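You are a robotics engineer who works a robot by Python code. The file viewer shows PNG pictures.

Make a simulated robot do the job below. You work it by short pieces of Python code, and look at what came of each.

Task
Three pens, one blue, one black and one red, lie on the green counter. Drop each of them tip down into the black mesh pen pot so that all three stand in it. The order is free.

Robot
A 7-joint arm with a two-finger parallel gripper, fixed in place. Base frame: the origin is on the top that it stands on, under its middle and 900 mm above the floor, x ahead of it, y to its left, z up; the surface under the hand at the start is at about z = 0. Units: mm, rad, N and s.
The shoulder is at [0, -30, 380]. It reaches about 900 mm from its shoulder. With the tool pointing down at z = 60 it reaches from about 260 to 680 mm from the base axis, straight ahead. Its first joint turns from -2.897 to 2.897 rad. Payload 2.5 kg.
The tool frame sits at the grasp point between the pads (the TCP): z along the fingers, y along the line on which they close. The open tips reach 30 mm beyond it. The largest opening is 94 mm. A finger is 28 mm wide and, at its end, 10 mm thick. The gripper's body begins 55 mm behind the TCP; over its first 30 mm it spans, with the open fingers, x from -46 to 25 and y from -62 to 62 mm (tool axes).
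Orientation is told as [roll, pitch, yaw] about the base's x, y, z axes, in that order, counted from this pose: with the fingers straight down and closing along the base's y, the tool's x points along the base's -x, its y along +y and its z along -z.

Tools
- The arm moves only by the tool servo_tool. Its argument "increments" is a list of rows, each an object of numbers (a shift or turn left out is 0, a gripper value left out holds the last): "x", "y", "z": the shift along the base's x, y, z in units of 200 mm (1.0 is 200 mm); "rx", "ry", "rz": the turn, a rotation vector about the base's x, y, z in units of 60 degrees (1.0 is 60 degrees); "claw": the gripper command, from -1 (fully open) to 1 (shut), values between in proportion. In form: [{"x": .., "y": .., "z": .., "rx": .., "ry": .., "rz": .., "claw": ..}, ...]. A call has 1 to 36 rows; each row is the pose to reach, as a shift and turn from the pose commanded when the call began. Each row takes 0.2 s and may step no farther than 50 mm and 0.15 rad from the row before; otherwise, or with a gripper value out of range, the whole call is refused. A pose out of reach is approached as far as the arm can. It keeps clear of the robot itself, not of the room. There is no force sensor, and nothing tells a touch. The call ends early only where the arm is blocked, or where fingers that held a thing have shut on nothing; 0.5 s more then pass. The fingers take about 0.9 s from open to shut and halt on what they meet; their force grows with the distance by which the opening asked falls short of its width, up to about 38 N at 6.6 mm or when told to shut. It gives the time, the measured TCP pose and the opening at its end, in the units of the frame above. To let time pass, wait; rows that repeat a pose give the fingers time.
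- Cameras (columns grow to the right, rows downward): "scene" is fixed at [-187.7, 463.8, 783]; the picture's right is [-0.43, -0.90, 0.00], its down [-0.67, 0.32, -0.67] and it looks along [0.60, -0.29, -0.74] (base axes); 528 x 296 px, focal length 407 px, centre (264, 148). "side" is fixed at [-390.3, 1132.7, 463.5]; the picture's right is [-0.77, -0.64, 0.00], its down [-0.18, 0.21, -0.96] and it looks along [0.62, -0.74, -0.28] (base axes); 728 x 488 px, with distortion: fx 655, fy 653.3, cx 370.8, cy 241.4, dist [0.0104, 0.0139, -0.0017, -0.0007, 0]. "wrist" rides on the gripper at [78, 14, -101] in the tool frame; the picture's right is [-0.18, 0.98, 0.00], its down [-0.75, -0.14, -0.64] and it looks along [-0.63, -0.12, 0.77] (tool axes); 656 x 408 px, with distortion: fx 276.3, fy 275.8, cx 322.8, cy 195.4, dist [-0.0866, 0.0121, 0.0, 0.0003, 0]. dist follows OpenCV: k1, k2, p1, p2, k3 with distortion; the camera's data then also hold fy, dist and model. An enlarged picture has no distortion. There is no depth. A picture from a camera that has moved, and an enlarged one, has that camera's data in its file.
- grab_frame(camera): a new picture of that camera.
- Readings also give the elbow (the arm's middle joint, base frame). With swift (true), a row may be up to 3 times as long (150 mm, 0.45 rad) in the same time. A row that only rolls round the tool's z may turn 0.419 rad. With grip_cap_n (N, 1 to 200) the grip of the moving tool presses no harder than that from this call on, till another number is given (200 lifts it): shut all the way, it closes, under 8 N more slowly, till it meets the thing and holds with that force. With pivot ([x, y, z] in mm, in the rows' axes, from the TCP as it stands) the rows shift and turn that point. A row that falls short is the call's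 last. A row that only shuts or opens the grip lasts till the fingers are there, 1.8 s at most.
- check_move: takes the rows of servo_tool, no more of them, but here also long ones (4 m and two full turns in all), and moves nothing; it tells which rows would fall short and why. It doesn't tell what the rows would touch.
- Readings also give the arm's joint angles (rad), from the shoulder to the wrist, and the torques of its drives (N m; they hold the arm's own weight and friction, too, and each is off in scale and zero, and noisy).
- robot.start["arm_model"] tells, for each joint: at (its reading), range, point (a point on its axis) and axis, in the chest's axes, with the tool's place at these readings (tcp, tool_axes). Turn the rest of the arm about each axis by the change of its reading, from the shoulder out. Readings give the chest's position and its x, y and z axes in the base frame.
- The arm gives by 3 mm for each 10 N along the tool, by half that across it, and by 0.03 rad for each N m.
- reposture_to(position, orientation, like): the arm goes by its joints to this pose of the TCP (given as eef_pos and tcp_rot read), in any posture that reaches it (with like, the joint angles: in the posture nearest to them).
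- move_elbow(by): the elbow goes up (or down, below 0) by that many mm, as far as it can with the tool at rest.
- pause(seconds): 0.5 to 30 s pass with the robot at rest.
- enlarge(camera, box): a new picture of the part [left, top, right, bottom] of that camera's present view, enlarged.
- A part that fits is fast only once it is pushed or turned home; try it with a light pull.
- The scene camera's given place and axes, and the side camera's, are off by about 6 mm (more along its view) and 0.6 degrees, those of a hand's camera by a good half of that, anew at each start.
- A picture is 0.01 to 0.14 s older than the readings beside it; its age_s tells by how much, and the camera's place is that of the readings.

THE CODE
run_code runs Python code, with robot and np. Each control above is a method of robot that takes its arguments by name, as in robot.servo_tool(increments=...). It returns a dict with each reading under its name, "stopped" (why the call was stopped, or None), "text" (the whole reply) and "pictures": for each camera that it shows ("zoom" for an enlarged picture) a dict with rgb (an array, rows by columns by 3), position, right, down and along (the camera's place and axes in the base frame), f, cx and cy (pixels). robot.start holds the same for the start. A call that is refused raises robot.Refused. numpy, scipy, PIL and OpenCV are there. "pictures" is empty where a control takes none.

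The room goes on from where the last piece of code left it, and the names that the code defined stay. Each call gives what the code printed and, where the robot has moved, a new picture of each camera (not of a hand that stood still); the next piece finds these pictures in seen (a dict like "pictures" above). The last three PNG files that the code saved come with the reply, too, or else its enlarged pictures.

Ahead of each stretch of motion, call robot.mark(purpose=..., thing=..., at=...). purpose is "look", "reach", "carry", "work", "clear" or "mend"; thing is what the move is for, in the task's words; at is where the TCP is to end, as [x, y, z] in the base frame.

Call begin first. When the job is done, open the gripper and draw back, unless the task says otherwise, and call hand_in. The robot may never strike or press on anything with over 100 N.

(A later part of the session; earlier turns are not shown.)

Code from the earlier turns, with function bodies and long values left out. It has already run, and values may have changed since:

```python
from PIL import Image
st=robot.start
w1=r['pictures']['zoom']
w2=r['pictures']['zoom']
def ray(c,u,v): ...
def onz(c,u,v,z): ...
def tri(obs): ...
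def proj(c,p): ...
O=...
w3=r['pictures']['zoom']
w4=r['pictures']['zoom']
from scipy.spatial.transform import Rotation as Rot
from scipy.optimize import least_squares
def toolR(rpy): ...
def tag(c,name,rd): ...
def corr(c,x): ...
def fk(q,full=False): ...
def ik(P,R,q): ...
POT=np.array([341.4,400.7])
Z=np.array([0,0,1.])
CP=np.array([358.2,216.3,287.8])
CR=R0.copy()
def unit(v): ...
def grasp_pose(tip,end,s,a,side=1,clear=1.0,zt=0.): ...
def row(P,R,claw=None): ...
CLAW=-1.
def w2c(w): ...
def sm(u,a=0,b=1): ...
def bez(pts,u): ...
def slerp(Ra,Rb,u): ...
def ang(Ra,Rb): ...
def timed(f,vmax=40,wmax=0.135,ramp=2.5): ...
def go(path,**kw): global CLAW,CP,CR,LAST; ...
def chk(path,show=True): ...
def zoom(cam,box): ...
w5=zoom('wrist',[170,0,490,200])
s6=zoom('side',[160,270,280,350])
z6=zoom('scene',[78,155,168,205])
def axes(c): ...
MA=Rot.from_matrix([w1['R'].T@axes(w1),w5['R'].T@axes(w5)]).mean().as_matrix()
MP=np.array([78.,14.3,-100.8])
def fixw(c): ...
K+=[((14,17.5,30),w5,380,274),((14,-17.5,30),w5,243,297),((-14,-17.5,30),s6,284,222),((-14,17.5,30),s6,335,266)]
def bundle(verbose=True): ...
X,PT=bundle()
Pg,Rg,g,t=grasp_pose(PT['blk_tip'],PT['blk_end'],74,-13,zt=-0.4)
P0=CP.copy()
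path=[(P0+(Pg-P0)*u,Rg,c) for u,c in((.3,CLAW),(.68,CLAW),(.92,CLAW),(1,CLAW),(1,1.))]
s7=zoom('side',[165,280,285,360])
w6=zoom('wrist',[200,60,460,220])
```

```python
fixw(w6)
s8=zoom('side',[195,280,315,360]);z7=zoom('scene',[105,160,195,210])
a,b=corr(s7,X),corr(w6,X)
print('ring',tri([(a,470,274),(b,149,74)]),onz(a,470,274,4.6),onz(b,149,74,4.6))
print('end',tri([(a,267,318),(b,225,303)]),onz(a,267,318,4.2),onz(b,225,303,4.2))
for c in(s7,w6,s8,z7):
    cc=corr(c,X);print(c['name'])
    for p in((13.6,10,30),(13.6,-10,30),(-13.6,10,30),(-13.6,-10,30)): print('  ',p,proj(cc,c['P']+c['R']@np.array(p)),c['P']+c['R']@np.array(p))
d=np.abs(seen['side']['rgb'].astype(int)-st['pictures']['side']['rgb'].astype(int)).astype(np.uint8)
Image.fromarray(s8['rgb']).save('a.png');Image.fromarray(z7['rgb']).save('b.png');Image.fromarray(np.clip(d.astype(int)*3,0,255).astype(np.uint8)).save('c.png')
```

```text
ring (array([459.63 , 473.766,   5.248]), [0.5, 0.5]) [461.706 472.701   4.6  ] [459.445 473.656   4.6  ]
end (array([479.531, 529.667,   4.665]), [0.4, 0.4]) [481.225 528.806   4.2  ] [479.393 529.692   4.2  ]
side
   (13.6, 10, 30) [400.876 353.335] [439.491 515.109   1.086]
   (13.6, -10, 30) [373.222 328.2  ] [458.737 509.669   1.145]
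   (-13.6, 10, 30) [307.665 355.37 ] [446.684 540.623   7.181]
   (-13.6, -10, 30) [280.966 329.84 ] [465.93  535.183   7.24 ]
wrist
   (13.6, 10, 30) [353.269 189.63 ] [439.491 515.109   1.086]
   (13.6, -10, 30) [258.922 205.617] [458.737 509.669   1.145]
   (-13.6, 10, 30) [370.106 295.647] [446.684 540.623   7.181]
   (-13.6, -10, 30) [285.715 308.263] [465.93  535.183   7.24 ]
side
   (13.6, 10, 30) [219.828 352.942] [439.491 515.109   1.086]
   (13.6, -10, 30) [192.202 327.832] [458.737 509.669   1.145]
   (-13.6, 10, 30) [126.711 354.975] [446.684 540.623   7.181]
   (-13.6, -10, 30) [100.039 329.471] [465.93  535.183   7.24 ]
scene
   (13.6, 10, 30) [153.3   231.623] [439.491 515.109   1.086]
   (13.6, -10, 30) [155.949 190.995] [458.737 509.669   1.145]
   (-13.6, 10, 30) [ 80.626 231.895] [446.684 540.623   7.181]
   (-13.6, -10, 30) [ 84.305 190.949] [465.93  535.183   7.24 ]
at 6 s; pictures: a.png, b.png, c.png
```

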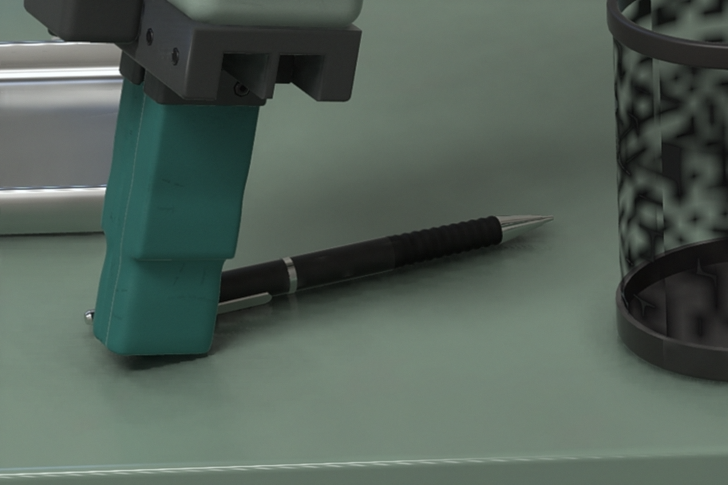

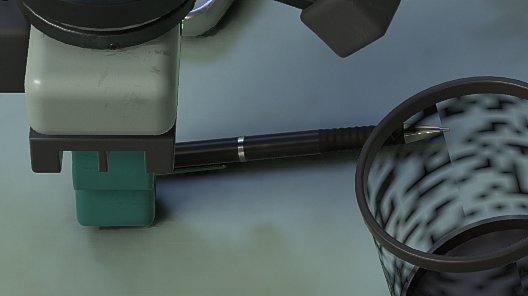

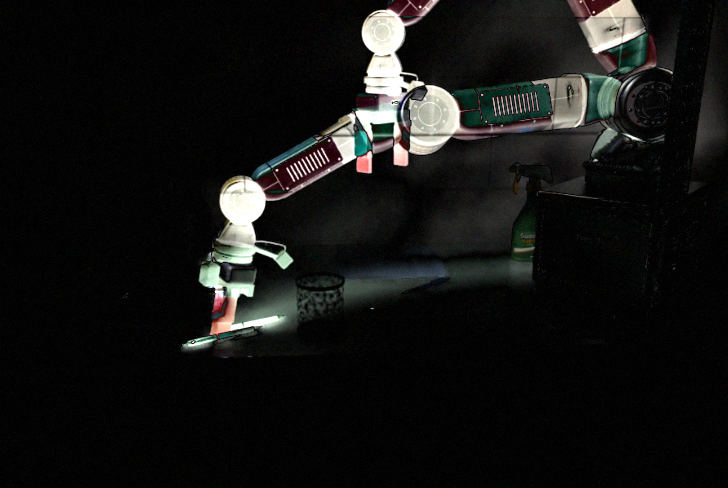

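```python
btip,e=tri([(corr(s8,X),553,218),(corr(z7,X),449,129)]);print(btip,e,onz(corr(z7,X),449,129,4.0))
bend=np.array([479.4,529.7,4.4]);bring=np.array([459.5,473.7,4.6])
print(np.linalg.norm(btip-bend),unit(btip-bend),unit(bring-bend))
Pg,Rg,g,t=grasp_pose(btip,bend,72,-5,clear=0.8,zt=-0.4);print(Pg,g,t)
HC=np.array([85.3,16.1,-113.6])
P0,Rs=CP.copy(),CR.copy()
f=lambda u:(bez([P0,P0+45*Z,(P0+Pg)/2+45*Z,Pg+55*Z,Pg+30*Z,Pg],u),slerp(Rs,Rg,sm(u,.1,.7)),1+(w2c(40)-1)*sm(u,.08,.3))
path=[f(u) for u in(.07,.16,.28,.4,.52,.64,.76,.87,.96,1)]
for P,R,c in path:
    h=P+R@HC;print(P,round(c,2),np.hypot(np.linalg.norm(h[:2]-POT)-41,h[2]-98).round(1))
print(ik(Pg,Rg,LAST['joint angles']))
if abs(np.linalg.norm(btip-bend)-143)<4 and chk(path):
    robot.mark(purpose='mend',thing='black pen',at=list(map(float,Pg)))
    go(path)
    s9=zoom('side',[195,280,315,360]);w7=fixw(zoom('wrist',[170,0,490,200]))
```

```text
[436.245 393.83    3.873] [0.1, 0.1] [436.22 393.87   4.  ]
142.55960320082983 [-0.303 -0.953 -0.004] [-0.335 -0.942  0.003]
[457.382 460.379  31.489] [ 0.16   0.    26.777] [ 0.996  0.    -0.087]
[453.324 517.739  46.624] 1.0 49.1
[453.676 512.759  59.203] 0.74 59.9
[454.408 502.409  69.546] 0.17 71.8
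[455.265 490.301  74.418] 0.15 80.5
[456.082 478.753  74.691] 0.15 85.1
[456.737 469.498  70.477] 0.15 84.3
[457.161 463.509  61.643] 0.15 77.4
[457.343 460.942  49.599] 0.15 67.3
[457.381 460.397  37.391] 0.15 57.4
[457.382 460.379  31.489] 0.15 52.9
(array([-0.71 ,  1.453,  0.284,  0.743, -0.307,  0.896, -0.343]), np.float64(5.120556289812265e-05))
10 rows: every row is in reach
time: 8.2
eef_pos: [456.8, 462.3, 31.8]
tcp_rot: [0.004, -0.087, 1.266]
grip_width: 40.0
joint angles: [-0.712, 1.457, 0.281, 0.731, -0.298, 0.906, -0.351]
joint torques: [0.73, -19.82, 2.41, -7.23, -0.04, -0.05, 0.11]
elbow: [270.0, 218.9, 386.2]
joints allow a turn about the tool's z of: [3.665, -2.793]
chest position: [-1.6, 0.3, 380.7]
chest axes: [[1.0, 0.0, 0.0], [0.0, 1.0, 0.0], [0.0, 0.0, 1.0]]
stopped None err [-0.582  1.921  0.311] [0.001 0.004 0.003]
at 8 s; pictures: scene, wrist, side, 041_zoom.png, 042_zoom.png
```

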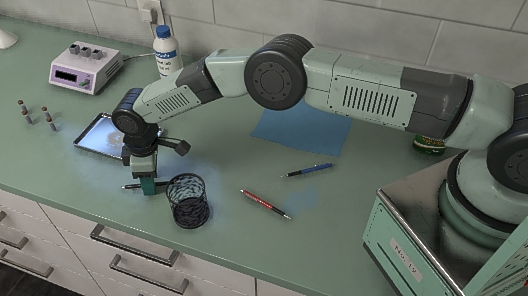

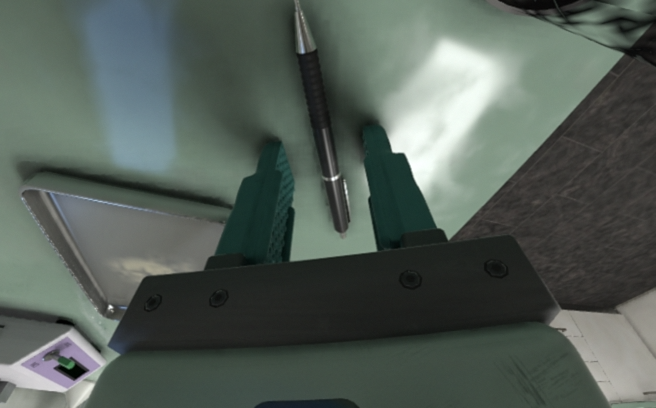

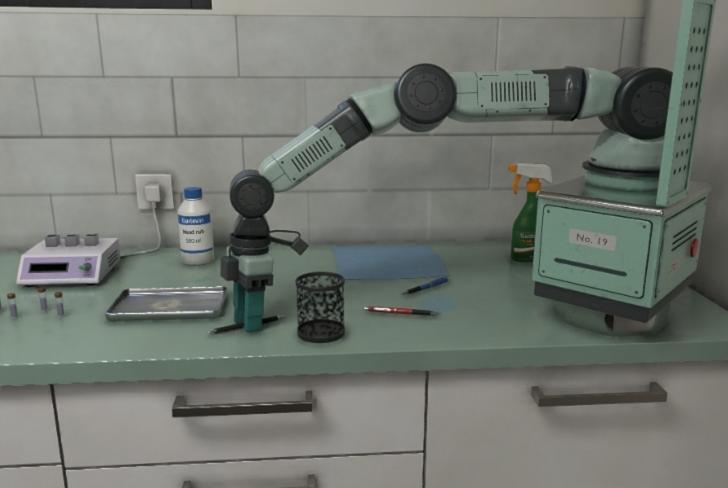

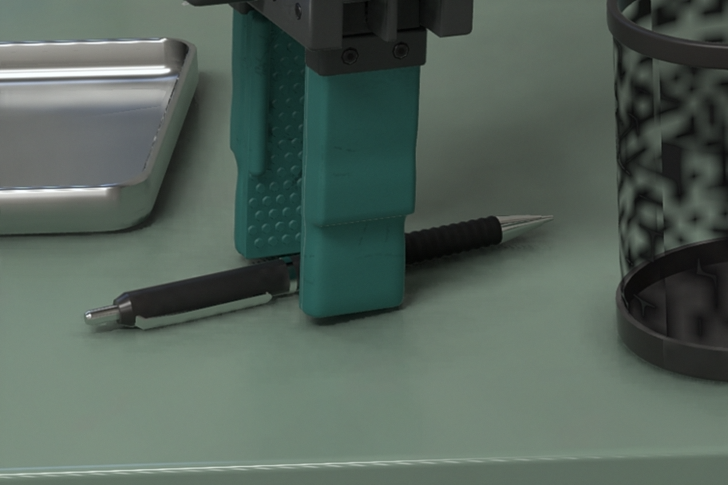

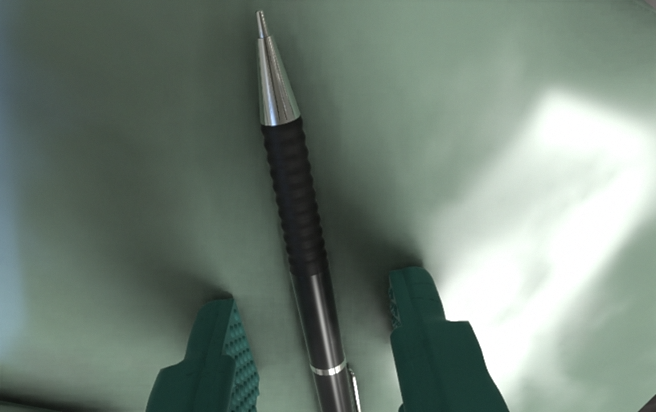

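```python
go([(CP-0.3*Z,CR,1.)],grip_cap_n=15)
s9=zoom('side',[195,280,315,360]);w7=fixw(zoom('wrist',[170,0,490,200]))
```

```text
time: 10.4
eef_pos: [456.6, 461.8, 31.3]
tcp_rot: [0.004, -0.087, 1.266]
grip_width: 8.8
joint angles: [-0.712, 1.456, 0.281, 0.735, -0.298, 0.902, -0.351]
joint torques: [0.14, -19.37, 2.13, -7.73, 0.08, -0.07, 0.01]
elbow: [270.0, 218.9, 386.2]
joints allow a turn about the tool's z of: [3.665, -2.793]
chest position: [-1.6, 0.3, 380.7]
chest axes: [[1.0, 0.0, 0.0], [0.0, 1.0, 0.0], [0.0, 0.0, 1.0]]
stopped None err [-0.782  1.421  0.111] [0.001 0.004 0.003]
at 10 s; pictures: scene, wrist, side, 045_zoom.png, 046_zoom.png
```

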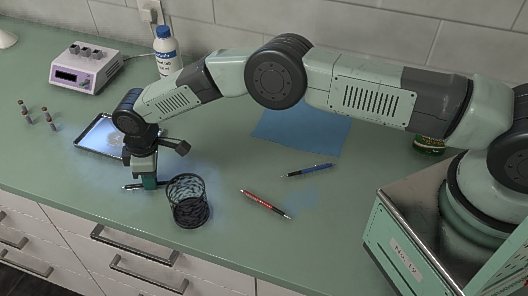

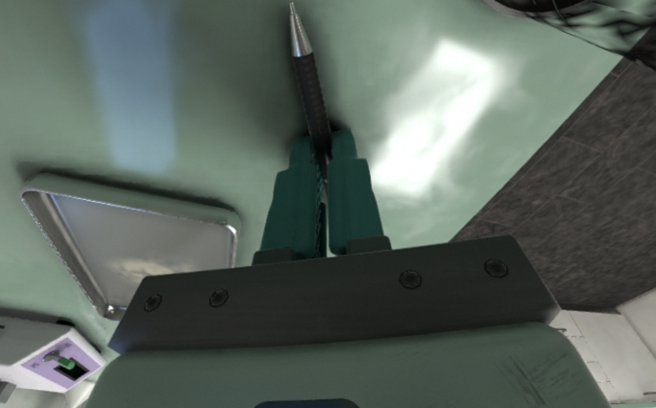

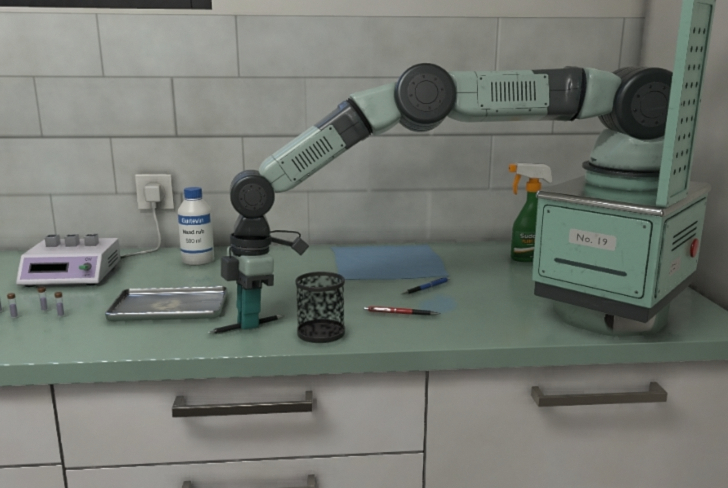

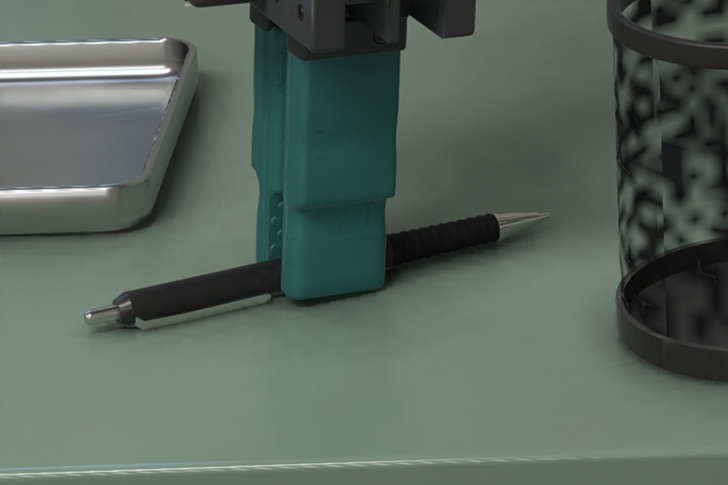

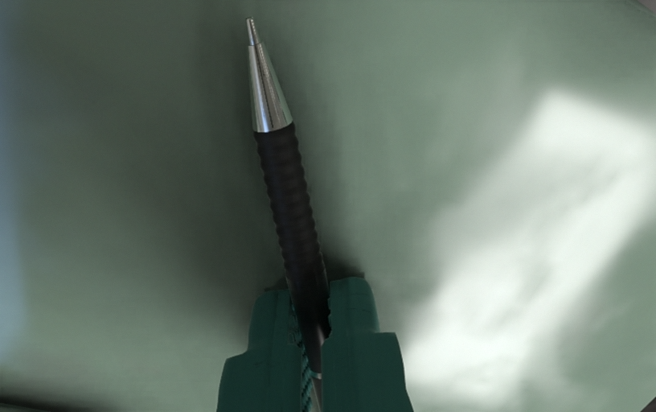

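```python
def hv(az): return np.array([np.cos(np.radians(az)),np.sin(np.radians(az)),0])
def release_R(t_tool,az,lean,side=1,roll=0):
    """tool points toward azimuth az; pen top leans toward az by lean; roll leans it sideways (+: to the left)"""
    h=hv(az);l=np.radians(lean);tw=-(Z*np.cos(l)+h*np.sin(l));y=side*np.cross(Z,h)
    B=np.array([tw,y,np.cross(tw,y)]).T;yt=np.array([0,1.,0]);A=np.array([t_tool,yt,np.cross(t_tool,yt)]).T
    return Rot.from_rotvec(-h*np.radians(roll)).as_matrix()@B@A.T
def potdist(p):
    dr=np.linalg.norm(p[:2]-POT)-41;dz=p[2]-98
    return np.hypot(max(dr,0),max(dz,0)) if (dr>0 or dz>0) else -1
def sim(path,g,t,s,verbose=True):
    q=np.array(LAST['joint angles']);mx=0;tot=np.zeros(7)
    for P,R,c in path:
        q2,e=ik(P,R,q);mx=max(mx,np.abs(q2-q).max());tot+=np.abs(q2-q);q=q2
        tip=P+R@(g+s*t)
        if verbose: print(q,round(e,3),'tip',tip.round(0),'d tip %.0f cam %.0f camz %.0f'%(potdist(tip),potdist(P+R@HC),(P+R@HC)[2]))
    return mx,tot,q
def carry(g,t,s,Rr,tipxy,tipz=116,lift=110,over=35):
    G0=CP+CR@g;Rs=CR.copy();G1=np.r_[tipxy,tipz]-s*(Rr@t)
    def f(u):
        R=slerp(Rs,Rr,sm(u,.06,.97));G=bez([G0,G0+lift*Z,np.r_[(.35*G0+.65*G1)[:2],G1[2]+over],G1],u)
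        return G-R@g,R,1.
    return timed(f)
for az in(45,55,65,72):
    Rr=release_R(t,az,15)
    path=carry(g,t,73,Rr,POT-10*hv(az)[:2],lift=150)
    print(az,sim(path,g,t,73,az==55));chk(path)
```

```text
45 (np.float64(0.24454349103378892), array([0.368, 0.863, 0.367, 1.517, 0.485, 2.388, 0.378]), array([-0.961,  0.979,  0.016,  2.252,  0.185, -1.486,  0.003]))
14 rows: every row is in reach
[-0.709  1.425  0.279  0.768 -0.299  0.898 -0.343] 0.0 tip [436. 393.  15.] d tip 54 cam 61 camz 148
[-0.701  1.355  0.281  0.839 -0.296  0.896 -0.332] 0.0 tip [434. 392.  42.] d tip 52 cam 83 camz 174
[-0.671  1.21   0.287  1.046 -0.292  0.773 -0.297] 0.0 tip [428. 390.  75.] d tip 46 cam 111 camz 205
[-0.633  1.066  0.294  1.289 -0.288  0.553 -0.255] 0.0 tip [419. 388.  97.] d tip 38 cam 127 camz 222
[-0.605  0.967  0.295  1.479 -0.285  0.336 -0.221] 0.0 tip [410. 387. 109.] d tip 31 cam 132 camz 226
[-0.59   0.894  0.285  1.639 -0.279  0.119 -0.191] 0.0 tip [403. 387. 116.] d tip 29 cam 132 camz 224
[-0.589  0.842  0.265  1.777 -0.266 -0.102 -0.171] 0.0 tip [395. 388. 121.] d tip 27 cam 129 camz 218
[-0.595  0.812  0.243  1.896 -0.242 -0.325 -0.165] 0.0 tip [388. 389. 125.] d tip 27 cam 124 camz 208
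[-0.598  0.805  0.233  1.999 -0.214 -0.55  -0.172] 0.0 tip [381. 391. 127.] d tip 29 cam 117 camz 196
[-0.598  0.822  0.233  2.084 -0.19  -0.779 -0.183] 0.0 tip [374. 394. 128.] d tip 30 cam 111 camz 182
[-0.599  0.861  0.24   2.153 -0.173 -1.012 -0.196] 0.0 tip [366. 396. 128.] d tip 30 cam 104 camz 167
[-0.603  0.926  0.25   2.206 -0.164 -1.254 -0.211] 0.0 tip [355. 398. 127.] d tip 29 cam 100 camz 148
[-0.613  0.987  0.257  2.242 -0.159 -1.426 -0.227] 0.0 tip [343. 396. 121.] d tip 23 cam 103 camz 133
[-0.619  1.005  0.258  2.257 -0.156 -1.461 -0.234] 0.0 tip [336. 393. 116.] d tip 18 cam 108 camz 127
55 (np.float64(0.24340495601017942), array([0.153, 0.851, 0.105, 1.522, 0.143, 2.363, 0.254]), array([-0.619,  1.005,  0.258,  2.257, -0.156, -1.461, -0.234]))
14 rows: every row is in reach
65 (np.float64(0.23898130348195412), array([0.44 , 0.812, 0.252, 1.493, 0.222, 2.168, 0.222]), array([-0.28 ,  1.087,  0.509,  2.228, -0.465, -1.266, -0.454]))
14 rows: every row is in reach
72 (np.float64(0.2344417783907804), array([0.668, 0.821, 0.463, 1.454, 0.417, 1.934, 0.301]), array([-0.049,  1.195,  0.702,  2.189, -0.645, -1.032, -0.59 ]))
14 rows: every row is in reach
at 10 s; pictures: scene, wrist, side
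```

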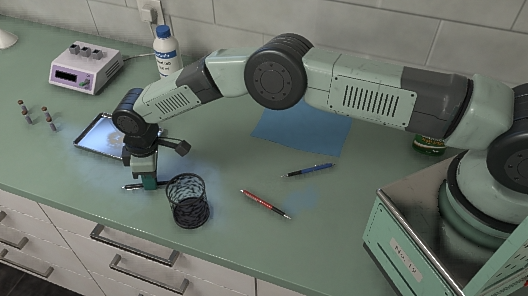

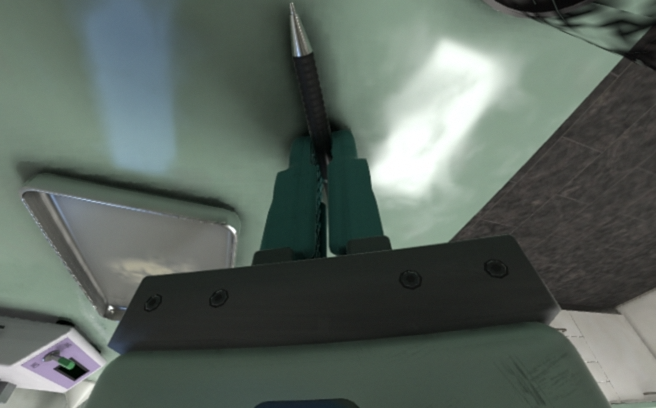

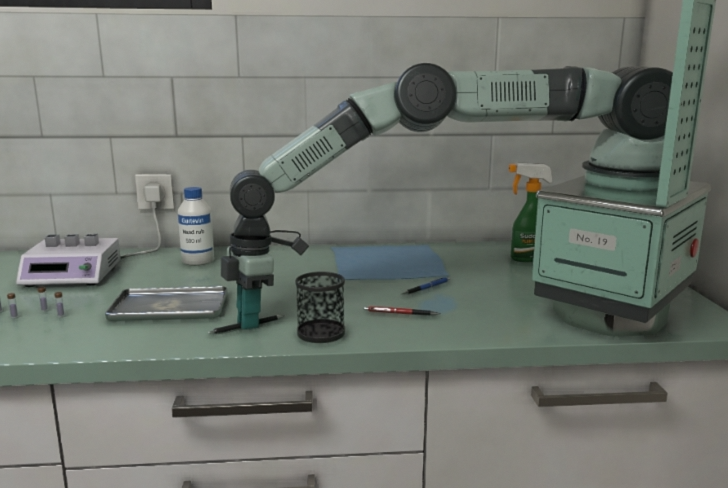

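```python
sd_=corr(tag(dict(st['pictures']['side']),'side',st),X);sc=corr(tag(dict(st['pictures']['scene']),'scene',st),X)
print('pedestal corner',tri([(sc,377,190),(sd_,538,192)]))
az=55;Rr=release_R(t,az,14)
Prel=np.r_[POT-12*hv(az)[:2],50]-Rr@(g+73*t)
path=carry(g,t,73,Rr,POT-3*hv(az)[:2],lift=150)
robot.mark(purpose='carry',thing='black pen',at=list(map(float,Prel)))
go(path)
s10=zoom('side',[240,170,450,310]);z8=zoom('scene',[100,115,260,215])
for c in(s10,z8): print(proj(corr(c,X),CP+CR@(g+73*t)),proj(corr(c,X),CP+CR@(g-70*t)),proj(corr(c,X),np.r_[POT,97]))
```

```text
pedestal corner (array([ 94.52 , 129.006, 237.362]), [0.3, 0.3])
time: 13.6
eef_pos: [333.4, 391.5, 191.7]
tcp_rot: [0.005, -1.409, 0.955]
grip_width: 8.8
joint angles: [-0.625, 1.012, 0.255, 2.243, -0.159, -1.468, -0.23]
joint torques: [0.31, -13.82, 2.72, -2.62, -0.45, -0.97, 0.08]
elbow: [261.0, 169.3, 542.0]
joints allow a turn about the tool's z of: [4.712, -4.189]
chest position: [-1.6, 0.3, 380.7]
chest axes: [[1.0, 0.0, 0.0], [0.0, 1.0, 0.0], [0.0, 0.0, 1.0]]
stopped None err [-1.254  0.435  0.522] [-0.003  0.003  0.   ]
[283.534 342.101] [203.707  61.234] [278.127 380.006]
[279.636 201.609] [191.546  55.758] [279.503 217.43 ]
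at 14 s; pictures: scene, wrist, side, 054_zoom.png, 055_zoom.png
```

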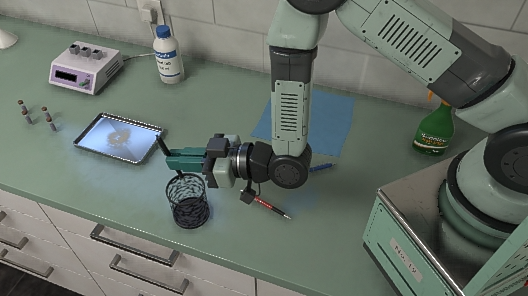

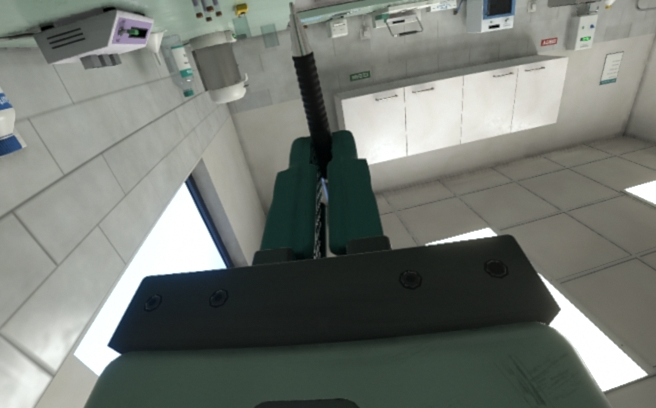

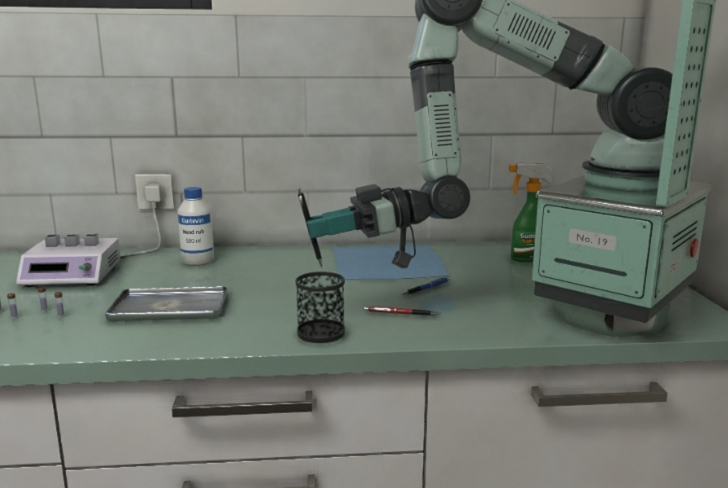

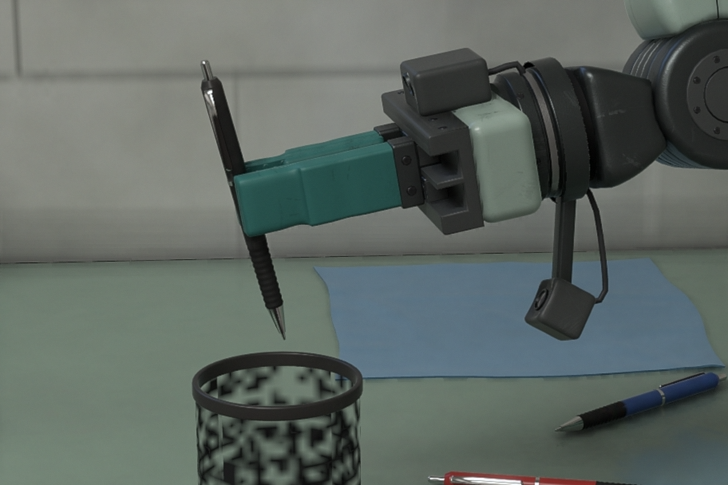

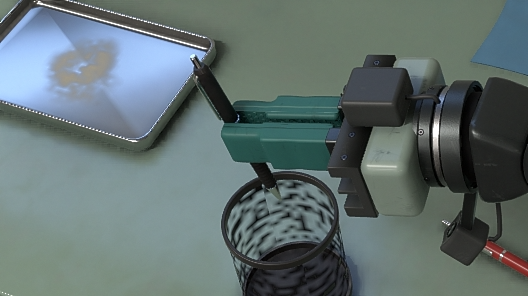

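```python
P0=CP.copy()
go([(P0+(Prel-P0)*u,CR,1.) for u in(.2,.55,.87,1)])
robot.mark(purpose='clear',thing='black pen',at=list(map(float,Prel)))
go([(CP,CR,w2c(38))])
s10=zoom('side',[270,230,470,364]);z8=zoom('scene',[140,135,340,247])
```

```text
time: 14.8
eef_pos: [327.3, 383.6, 124.3]
tcp_rot: [0.009, -1.412, 0.955]
grip_width: 8.8
joint angles: [-0.639, 1.208, 0.22, 2.152, -0.202, -1.571, -0.246]
joint torques: [0.32, -14.47, 2.14, -0.26, -0.42, -0.87, -0.01]
elbow: [282.0, 187.2, 474.5]
joints allow a turn about the tool's z of: [4.538, -4.189]
chest position: [-1.6, 0.3, 380.7]
chest axes: [[1.0, 0.0, 0.0], [0.0, 1.0, 0.0], [0.0, 0.0, 1.0]]
stopped None err [-2.192 -0.093 -0.878] [-0.001  0.002  0.004]
time: 15.6
eef_pos: [327.2, 383.5, 124.0]
tcp_rot: [0.007, -1.41, 0.956]
grip_width: 37.8
joint angles: [-0.639, 1.208, 0.22, 2.152, -0.202, -1.571, -0.246]
joint torques: [-0.01, -14.82, 2.91, -1.07, -0.35, -0.87, 0.0]
elbow: [282.0, 187.2, 474.5]
joints allow a turn about the tool's z of: [4.538, -4.189]
chest position: [-1.6, 0.3, 380.7]
chest axes: [[1.0, 0.0, 0.0], [0.0, 1.0, 0.0], [0.0, 0.0, 1.0]]
stopped None err [-2.292 -0.193 -1.178] [-0.002  0.003  0.003]
at 16 s; pictures: scene, wrist, side, 059_zoom.png, 060_zoom.png
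```

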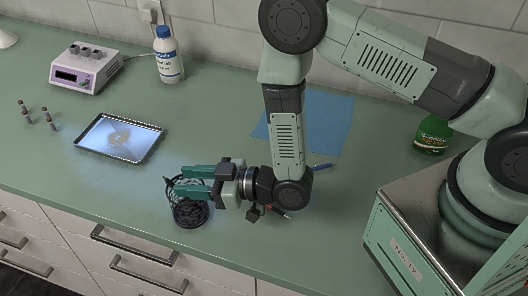

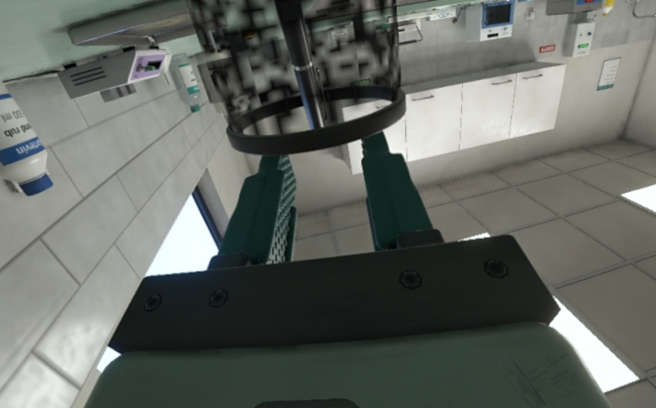

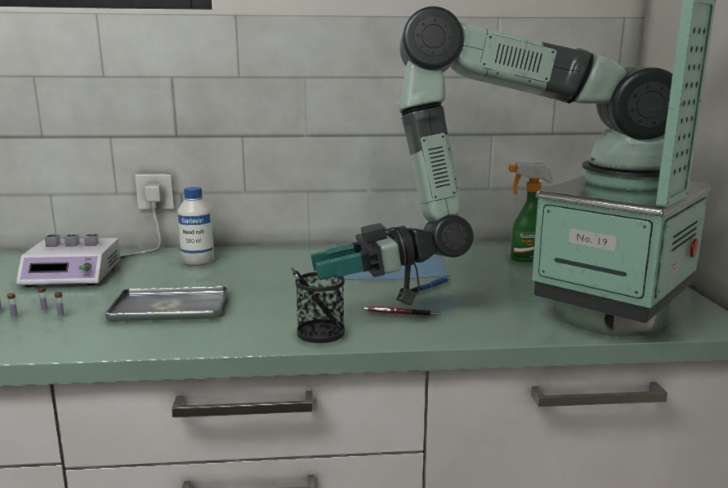

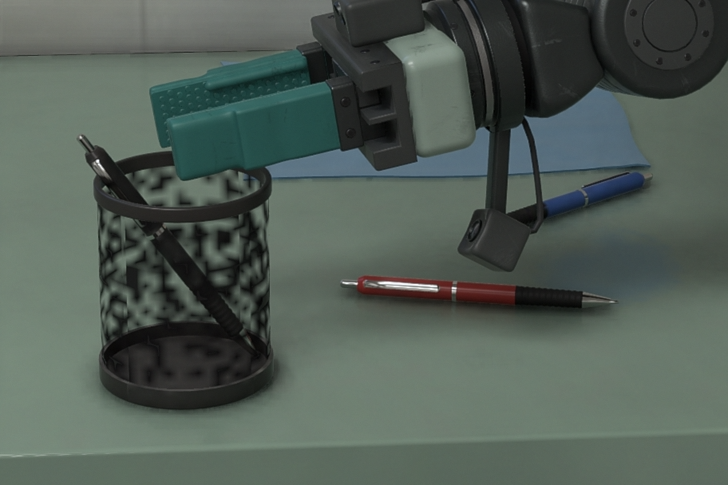

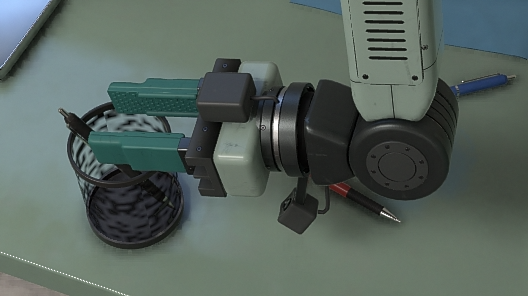

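```python
a,b=corr(s10,X),corr(z8,X)
print([proj(a,PT[k]) for k in('red_tip','red_end','blue_end')],proj(b,PT['red_tip']),proj(a,np.r_[POT,97]),proj(b,np.r_[POT,97]))
bk_top=tri([(a,81,136),(b,60,109)]);bk_low=tri([(a,245,335),(b,163,200)]);print(bk_top,bk_low)
def fingerpts(w):
    return np.array([[x,sy*(w/2+y),z] for x in(-14,14) for sy in(-1,1) for y in(0,12) for z in(30,15,0,-25,-50)]+[[x,y,z] for x in(-46,25) for y in(-62,-30,0,30,62) for z in(-55,-85)])
def clr(P,R,w=38): return min(potdist(P+R@p) for p in fingerpts(w))
Pg,Rg,g,t=grasp_pose(PT['red_tip'],PT['red_end'],77,9,clear=0.6,zt=-0.4);print(Pg,g,t)
F=np.array([0,0,27.]);G0=CP+CR@F;Rs=CR.copy();G1=Pg+Rg@F+40*Z
def f(u):
    R=slerp(Rs,Rg,sm(u,-.05,.92)-sm(0,-.05,.92)*(1-u));G=bez([G0,G0-45*hv(60)+28*Z,G1+95*Z,G1],u);return G-R@F,R,CLAW
path=timed(f)
for P,R,c in path: print((P+R@F).round(0),'clr %.0f camz %.0f'%(clr(P,R),(P+R@HC)[2]))
print(sim(path,g,t,0,False));chk(path)
```

```text
[array([619.048, 302.445]), array([341.454, 283.848]), array([652.524, 175.765])] [400.822 222.051] [183.883 179.888] [119.499 141.288]
(array([372.865, 435.195, 120.396]), [0.3, 0.3]) (array([326.977, 378.189,  17.251]), [1.5, 1.5])
[301.06  244.353  31.989] [-0.106  0.    27.512] [ 0.988 -0.     0.156]
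[341. 399. 125.] clr 12 camz 68
[336. 387. 130.] clr 17 camz 87
[331. 373. 133.] clr 20 camz 112
[327. 360. 135.] clr 25 camz 135
[323. 348. 135.] clr 31 camz 157
[320. 336. 134.] clr 39 camz 177
[316. 324. 133.] clr 47 camz 196
[313. 312. 130.] clr 47 camz 213
[310. 300. 126.] clr 50 camz 227
[308. 288. 121.] clr 54 camz 238
[305. 276. 114.] clr 61 camz 244
[302. 264. 103.] clr 71 camz 245
[299. 249.  79.] clr 65 camz 231
[298. 243.  55.] clr 49 camz 207
[297. 242.  45.] clr 44 camz 198
(np.float64(0.20129298640390958), array([0.406, 0.807, 0.594, 0.643, 0.654, 2.136, 0.258]), array([-0.865,  0.92 , -0.175,  1.946,  0.39 ,  0.469, -0.147]))
15 rows: every row is in reach
at 16 s; pictures: scene, wrist, side
```

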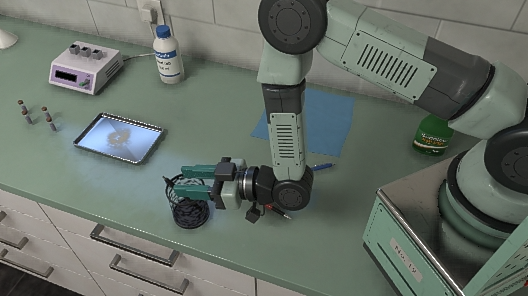

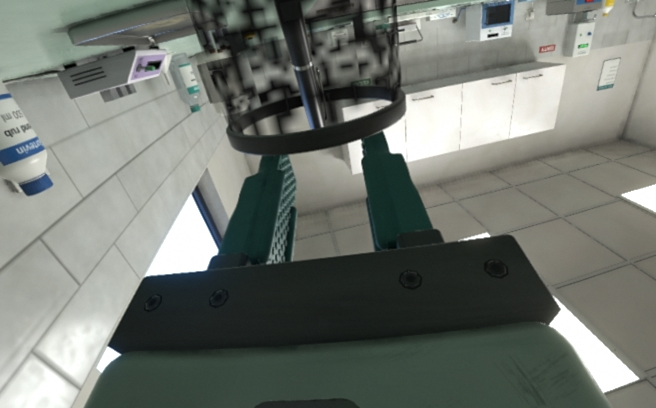

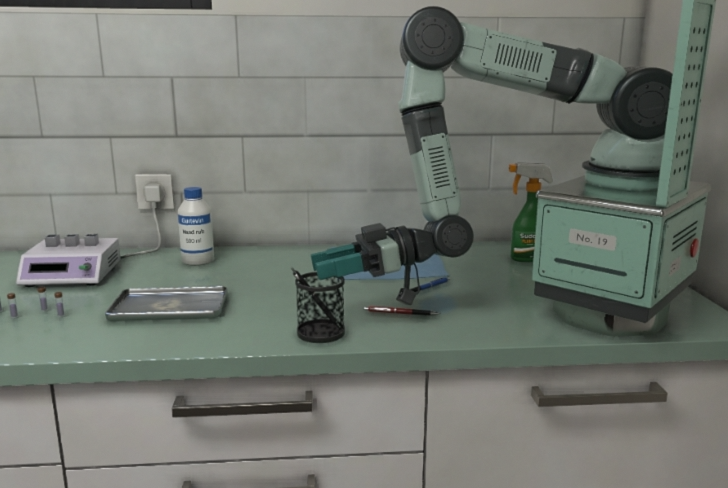

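```python
full=path[:-2]+[(Pg+48*Z+[0.3,0.6,0],Rg,CLAW),(Pg+24*Z,Rg,CLAW),(Pg+7*Z,Rg,CLAW),(Pg,Rg,CLAW)]
robot.mark(purpose='reach',thing='red pen',at=list(map(float,Pg)))
go(full)
s11=zoom('side',[340,260,460,340]);w8=fixw(zoom('wrist',[130,0,530,250]))
c=corr(w8,X);print([proj(c,PT[k]) for k in('red_tip','red_ring','red_end')])
```

```text
time: 19.5
eef_pos: [300.2, 244.4, 31.3]
tcp_rot: [0.0, 0.155, 0.533]
grip_width: 37.8
joint angles: [-0.833, 1.018, -0.129, 1.906, 0.38, 0.4, -0.143]
joint torques: [0.03, -15.35, -1.55, -3.55, 0.06, 0.08, 0.0]
elbow: [224.0, 210.7, 540.3]
joints allow a turn about the tool's z of: [3.84, -4.189]
chest position: [-1.6, 0.3, 380.7]
chest axes: [[1.0, 0.0, 0.0], [0.0, 1.0, 0.0], [0.0, 0.0, 1.0]]
stopped None err [-0.86   0.047 -0.689] [ 0.001 -0.002  0.004]
[array([268.469,   2.875]), array([322.456, 289.297]), array([345.685, 408.691])]
at 20 s; pictures: scene, wrist, side, 065_zoom.png, 066_zoom.png
```

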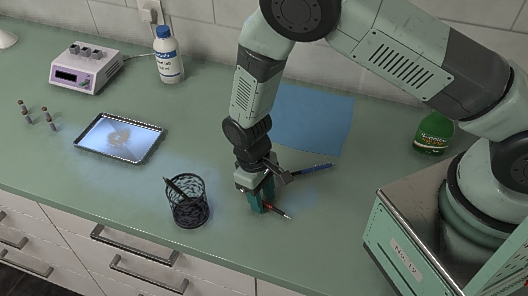

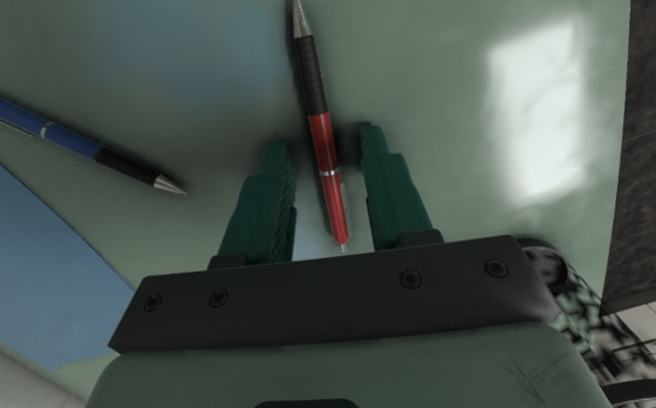

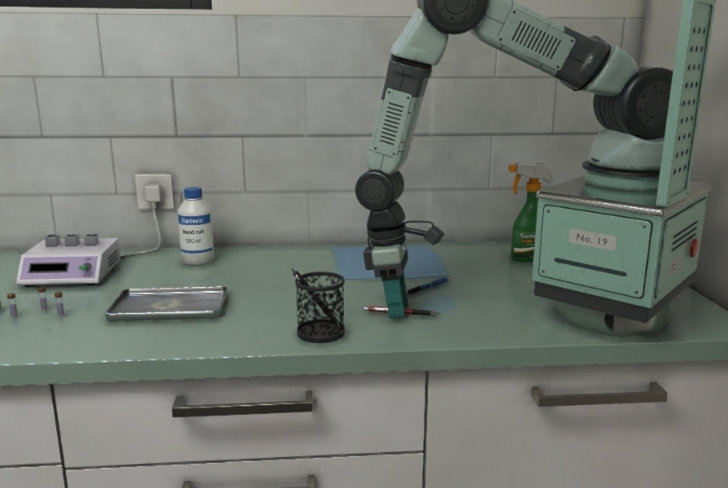

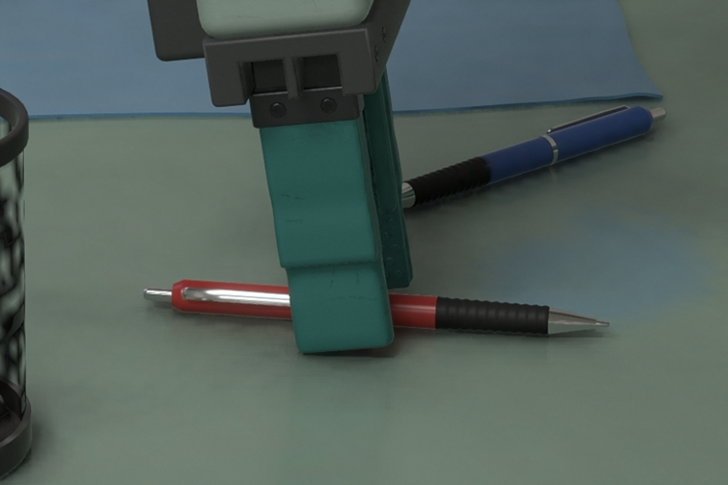

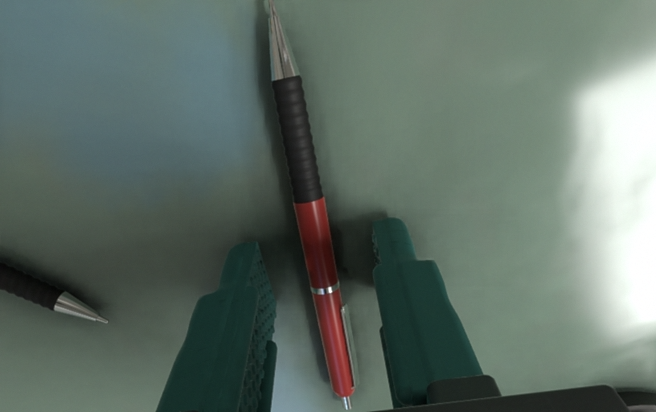

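```python
clip=w8['R'].T@(onz(c,345,304,7.5)-w8['P']);print('clip start in tool',clip)
sh=float(np.clip(clip[0]+16,0,4));print('shift',sh)
tw=Rg@t
Pn=CP+sh*tw+0.3*Z
go([(Pn,CR,1.),(Pn,CR,1.)] if sh>0.7 else [(CP,CR,1.)])
S=77-(sh if sh>0.7 else 0)
w9=fixw(zoom('wrist',[130,0,530,250]));s12=zoom('side',[255,258,385,345]);z9=zoom('scene',[135,168,245,232])
```

```text
clip start in tool [-12.618   6.678  22.117]
shift 3.3823853487382607
time: 20.4
eef_pos: [296.5, 243.2, 33.0]
tcp_rot: [0.0, 0.155, 0.533]
grip_width: 25.8
joint angles: [-0.831, 1.014, -0.127, 1.92, 0.382, 0.389, -0.143]
joint torques: [1.05, -14.67, -1.81, -3.56, -0.06, 0.06, 0.05]
elbow: [224.4, 210.5, 542.0]
joints allow a turn about the tool's z of: [3.84, -4.189]
chest position: [-1.6, 0.3, 380.7]
chest axes: [[1.0, 0.0, 0.0], [0.0, 1.0, 0.0], [0.0, 0.0, 1.0]]
stopped None err [-1.64   0.554  0.711] [ 0.001 -0.002  0.004]
at 21 s; pictures: scene, wrist, side, 069_zoom.png, 070_zoom.png, 071_zoom.png
```

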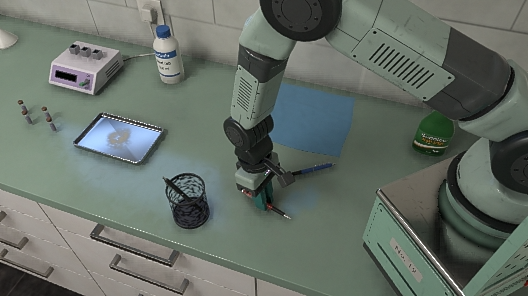

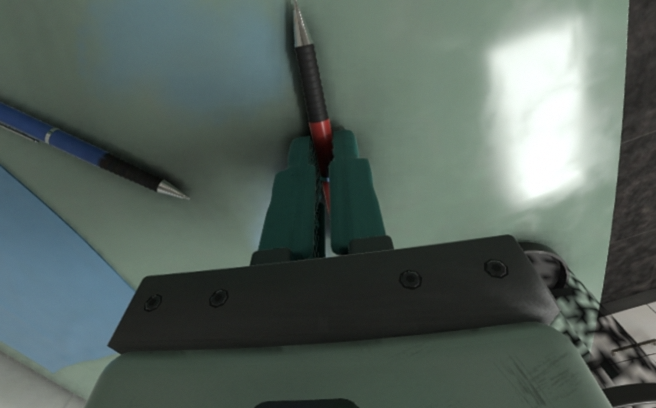

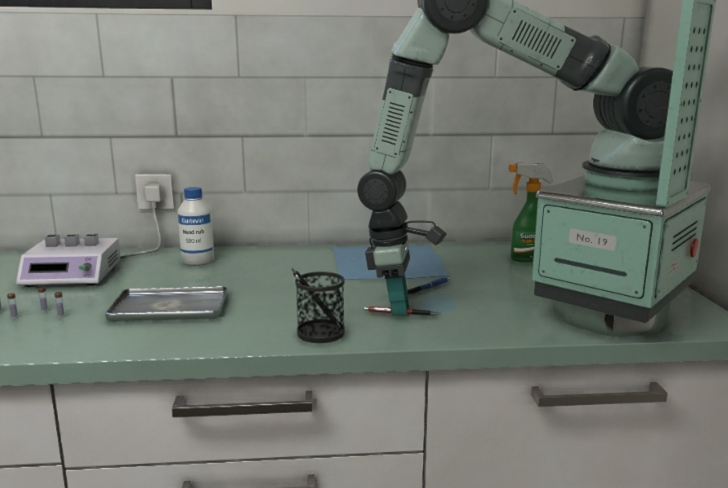

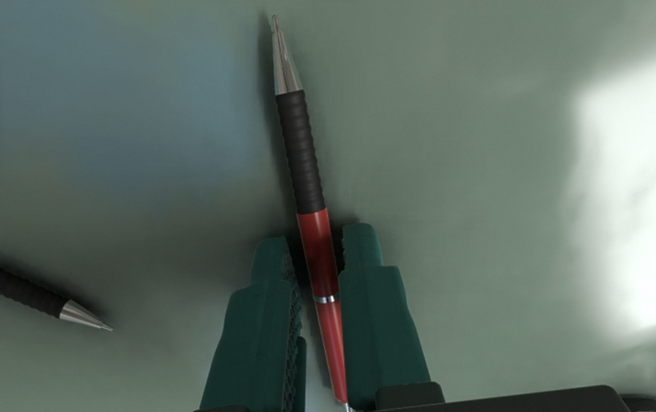

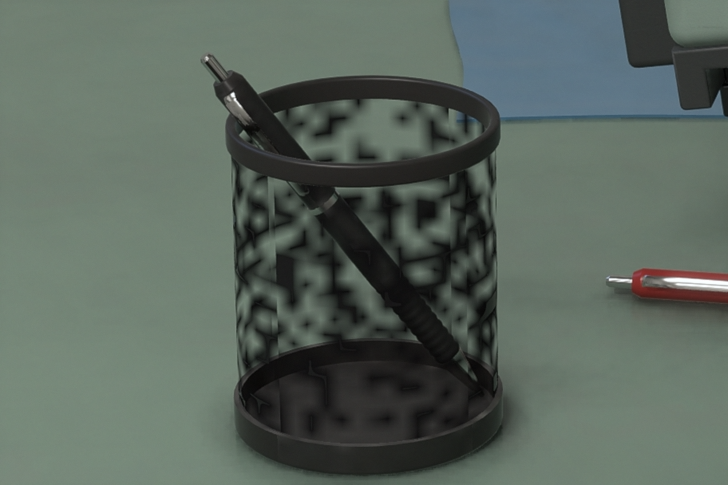

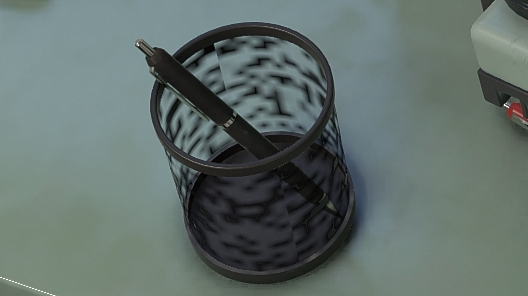

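```python
r=robot.grab_frame(camera='wrist');print(r['text'])
a,b=corr(s12,X),corr(z9,X)
BK0=tri([(a,484,392),(b,339,214)]);BK1=tri([(a,205,56),(b,138,41)]);print(BK0,BK1);BK0,BK1=BK0[0],BK1[0]
def segd(p,A,B):
    u=np.clip((p-A)@(B-A)/((B-A)@(B-A)),0,1);return np.linalg.norm(p-A-u*(B-A))
az=45;Rr=release_R(t,az,11)
tipr=np.r_[POT+(16*hv(-39)-8*hv(51))[:2],47]
Prel=tipr-Rr@(g+S*t)
print('pen-pen',min(segd(Prel+Rr@(g+s*t),BK0,BK1) for s in np.linspace(-70,S,30)),'finger-pen',min(segd(Prel+Rr@p,BK0,BK1) for w in(9,20,38) for p in fingerpts(w)),'finger-pot',clr(Prel,Rr))
G0=CP+CR@g;Rs=CR.copy();G1=np.r_[tipr[:2]+4*hv(az)[:2],116]-S*(Rr@t)
def f(u):
    R=slerp(Rs,Rr,sm(u,.04,.97));G=bez([G0,G0+135*Z,np.r_[(.35*G0+.65*G1)[:2],G1[2]+35],G1],u);return G-R@g,R,1.
path=timed(f);print(sim(path,g,t,S))
print([ (round(potdist(P+R@(g-70*t))),round(segd(P+R@(g-70*t),BK0,BK1)),round(clr(P,R,9))) for P,R,_ in path])
ok=chk(path)
```

```text
taken
(array([322.507, 371.103,   5.138]), [0.9, 0.9]) (array([372.408, 435.728, 119.555]), [0.1, 0.1])
pen-pen 12.951354420605112 finger-pen 25.493186168579957 finger-pot 7.158251176483901
[-0.837  0.986 -0.137  1.929  0.378  0.412 -0.138] 0.0 tip [231. 204.  16.] d tip 185 cam 182 camz 169
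[-0.853  0.916 -0.153  1.96   0.37   0.437 -0.13 ] 0.0 tip [232. 206.  42.] d tip 182 cam 193 camz 195
[-0.868  0.796 -0.153  2.043  0.371  0.369 -0.14 ] 0.0 tip [237. 214.  73.] d tip 173 cam 214 camz 226
[-0.866  0.702 -0.125  2.126  0.383  0.239 -0.166] 0.0 tip [244. 225.  90.] d tip 160 cam 230 camz 242
[-0.839  0.636 -0.07   2.199  0.397  0.088 -0.196] 0.0 tip [252. 236. 101.] d tip 147 cam 238 camz 247
[-0.784  0.593  0.017  2.264  0.395 -0.079 -0.217] 0.0 tip [260. 248. 108.] d tip 132 cam 241 camz 247
[-0.721  0.574  0.11   2.32   0.362 -0.257 -0.212] 0.0 tip [270. 262. 113.] d tip 116 cam 239 camz 243
[-0.682  0.578  0.175  2.365  0.309 -0.44  -0.186] 0.0 tip [281. 276. 117.] d tip 99 cam 233 camz 235
[-0.669  0.602  0.207  2.398  0.258 -0.627 -0.162] 0.0 tip [292. 292. 121.] d tip 81 cam 222 camz 224
[-0.673  0.646  0.219  2.415  0.215 -0.817 -0.148] 0.0 tip [305. 310. 123.] d tip 62 cam 208 camz 210
[-0.688  0.708  0.218  2.41   0.177 -1.003 -0.144] 0.0 tip [319. 330. 125.] d tip 43 cam 188 camz 195
[-0.709  0.789  0.21   2.371  0.144 -1.176 -0.15 ] 0.0 tip [335. 356. 125.] d tip 28 cam 160 camz 176
[-0.73   0.854  0.205  2.303  0.134 -1.242 -0.162] 0.0 tip [348. 379. 120.] d tip 22 cam 133 camz 161
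[-0.736  0.871  0.205  2.272  0.14  -1.23  -0.167] 0.0 tip [352. 387. 116.] d tip 18 cam 124 camz 156
(np.float64(0.18952044224874576), array([0.304, 0.736, 0.413, 0.638, 0.307, 1.739, 0.196]), array([-0.736,  0.871,  0.205,  2.272,  0.14 , -1.23 , -0.167]))
[(84, 101, 41), (82, 106, 44), (73, 116, 74), (68, 122, 81), (77, 127, 76), (92, 131, 76), (108, 135, 79), (123, 140, 81), (137, 146, 80), (150, 152, 80), (160, 155, 82), (166, 155, 84), (163, 146, 80), (159, 140, 76)]
14 rows: every row is in reach
at 21 s; pictures: scene, wrist, side
```

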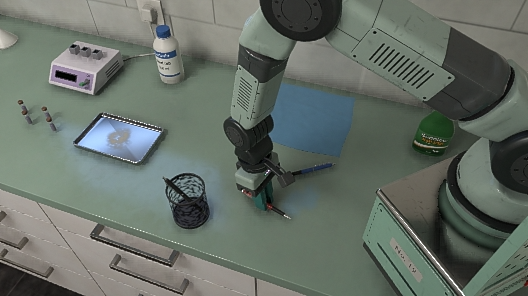

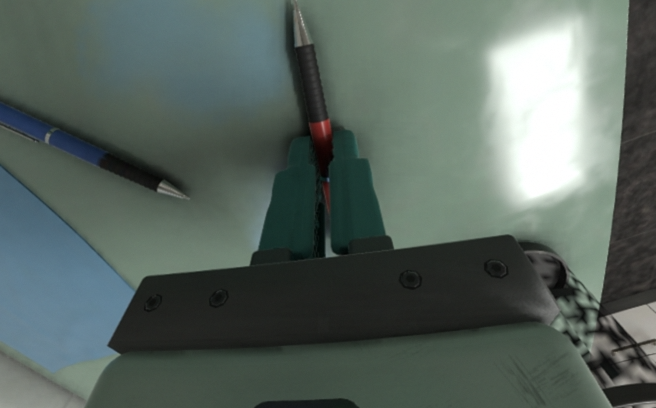

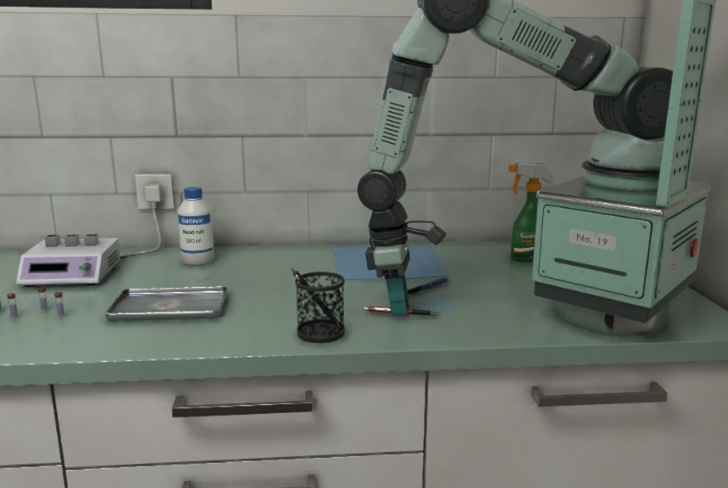

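```python
tipr=np.r_[POT+(19.5*hv(-39)-8*hv(51))[:2],49];Prel=tipr-Rr@(g+S*t)
G1=np.r_[tipr[:2]+4*hv(az)[:2],116]-S*(Rr@t)
path=timed(f)
robot.mark(purpose='carry',thing='red pen',at=list(map(float,Prel)))
go(path)
s10=zoom('side',[240,170,450,310]);z8=zoom('scene',[100,115,260,215])
for c in(s10,z8): print(proj(corr(c,X),CP+CR@(g+S*t)),proj(corr(c,X),CP+CR@(g-(143-S)*t)),proj(corr(c,X),np.r_[POT,97]))
```

```text
time: 24.4
eef_pos: [344.9, 377.3, 196.7]
tcp_rot: [0.004, -1.222, 0.78]
grip_width: 9.0
joint angles: [-0.73, 0.874, 0.208, 2.272, 0.134, -1.234, -0.166]
joint torques: [0.63, -13.96, 2.11, -3.15, -0.15, -0.67, 0.03]
elbow: [222.2, 177.8, 588.4]
joints allow a turn about the tool's z of: [4.887, -4.189]
chest position: [-1.6, 0.3, 380.7]
chest axes: [[1.0, 0.0, 0.0], [0.0, 1.0, 0.0], [0.0, 0.0, 1.0]]
stopped None err [-1.075  0.634 -0.875] [ 0.001  0.001 -0.002]
[281.026 329.376] [217.23   46.858] [278.127 380.006]
[291.272 180.092] [220.187  28.177] [279.503 217.43 ]
at 24 s; pictures: scene, wrist, side, 077_zoom.png, 078_zoom.png
```

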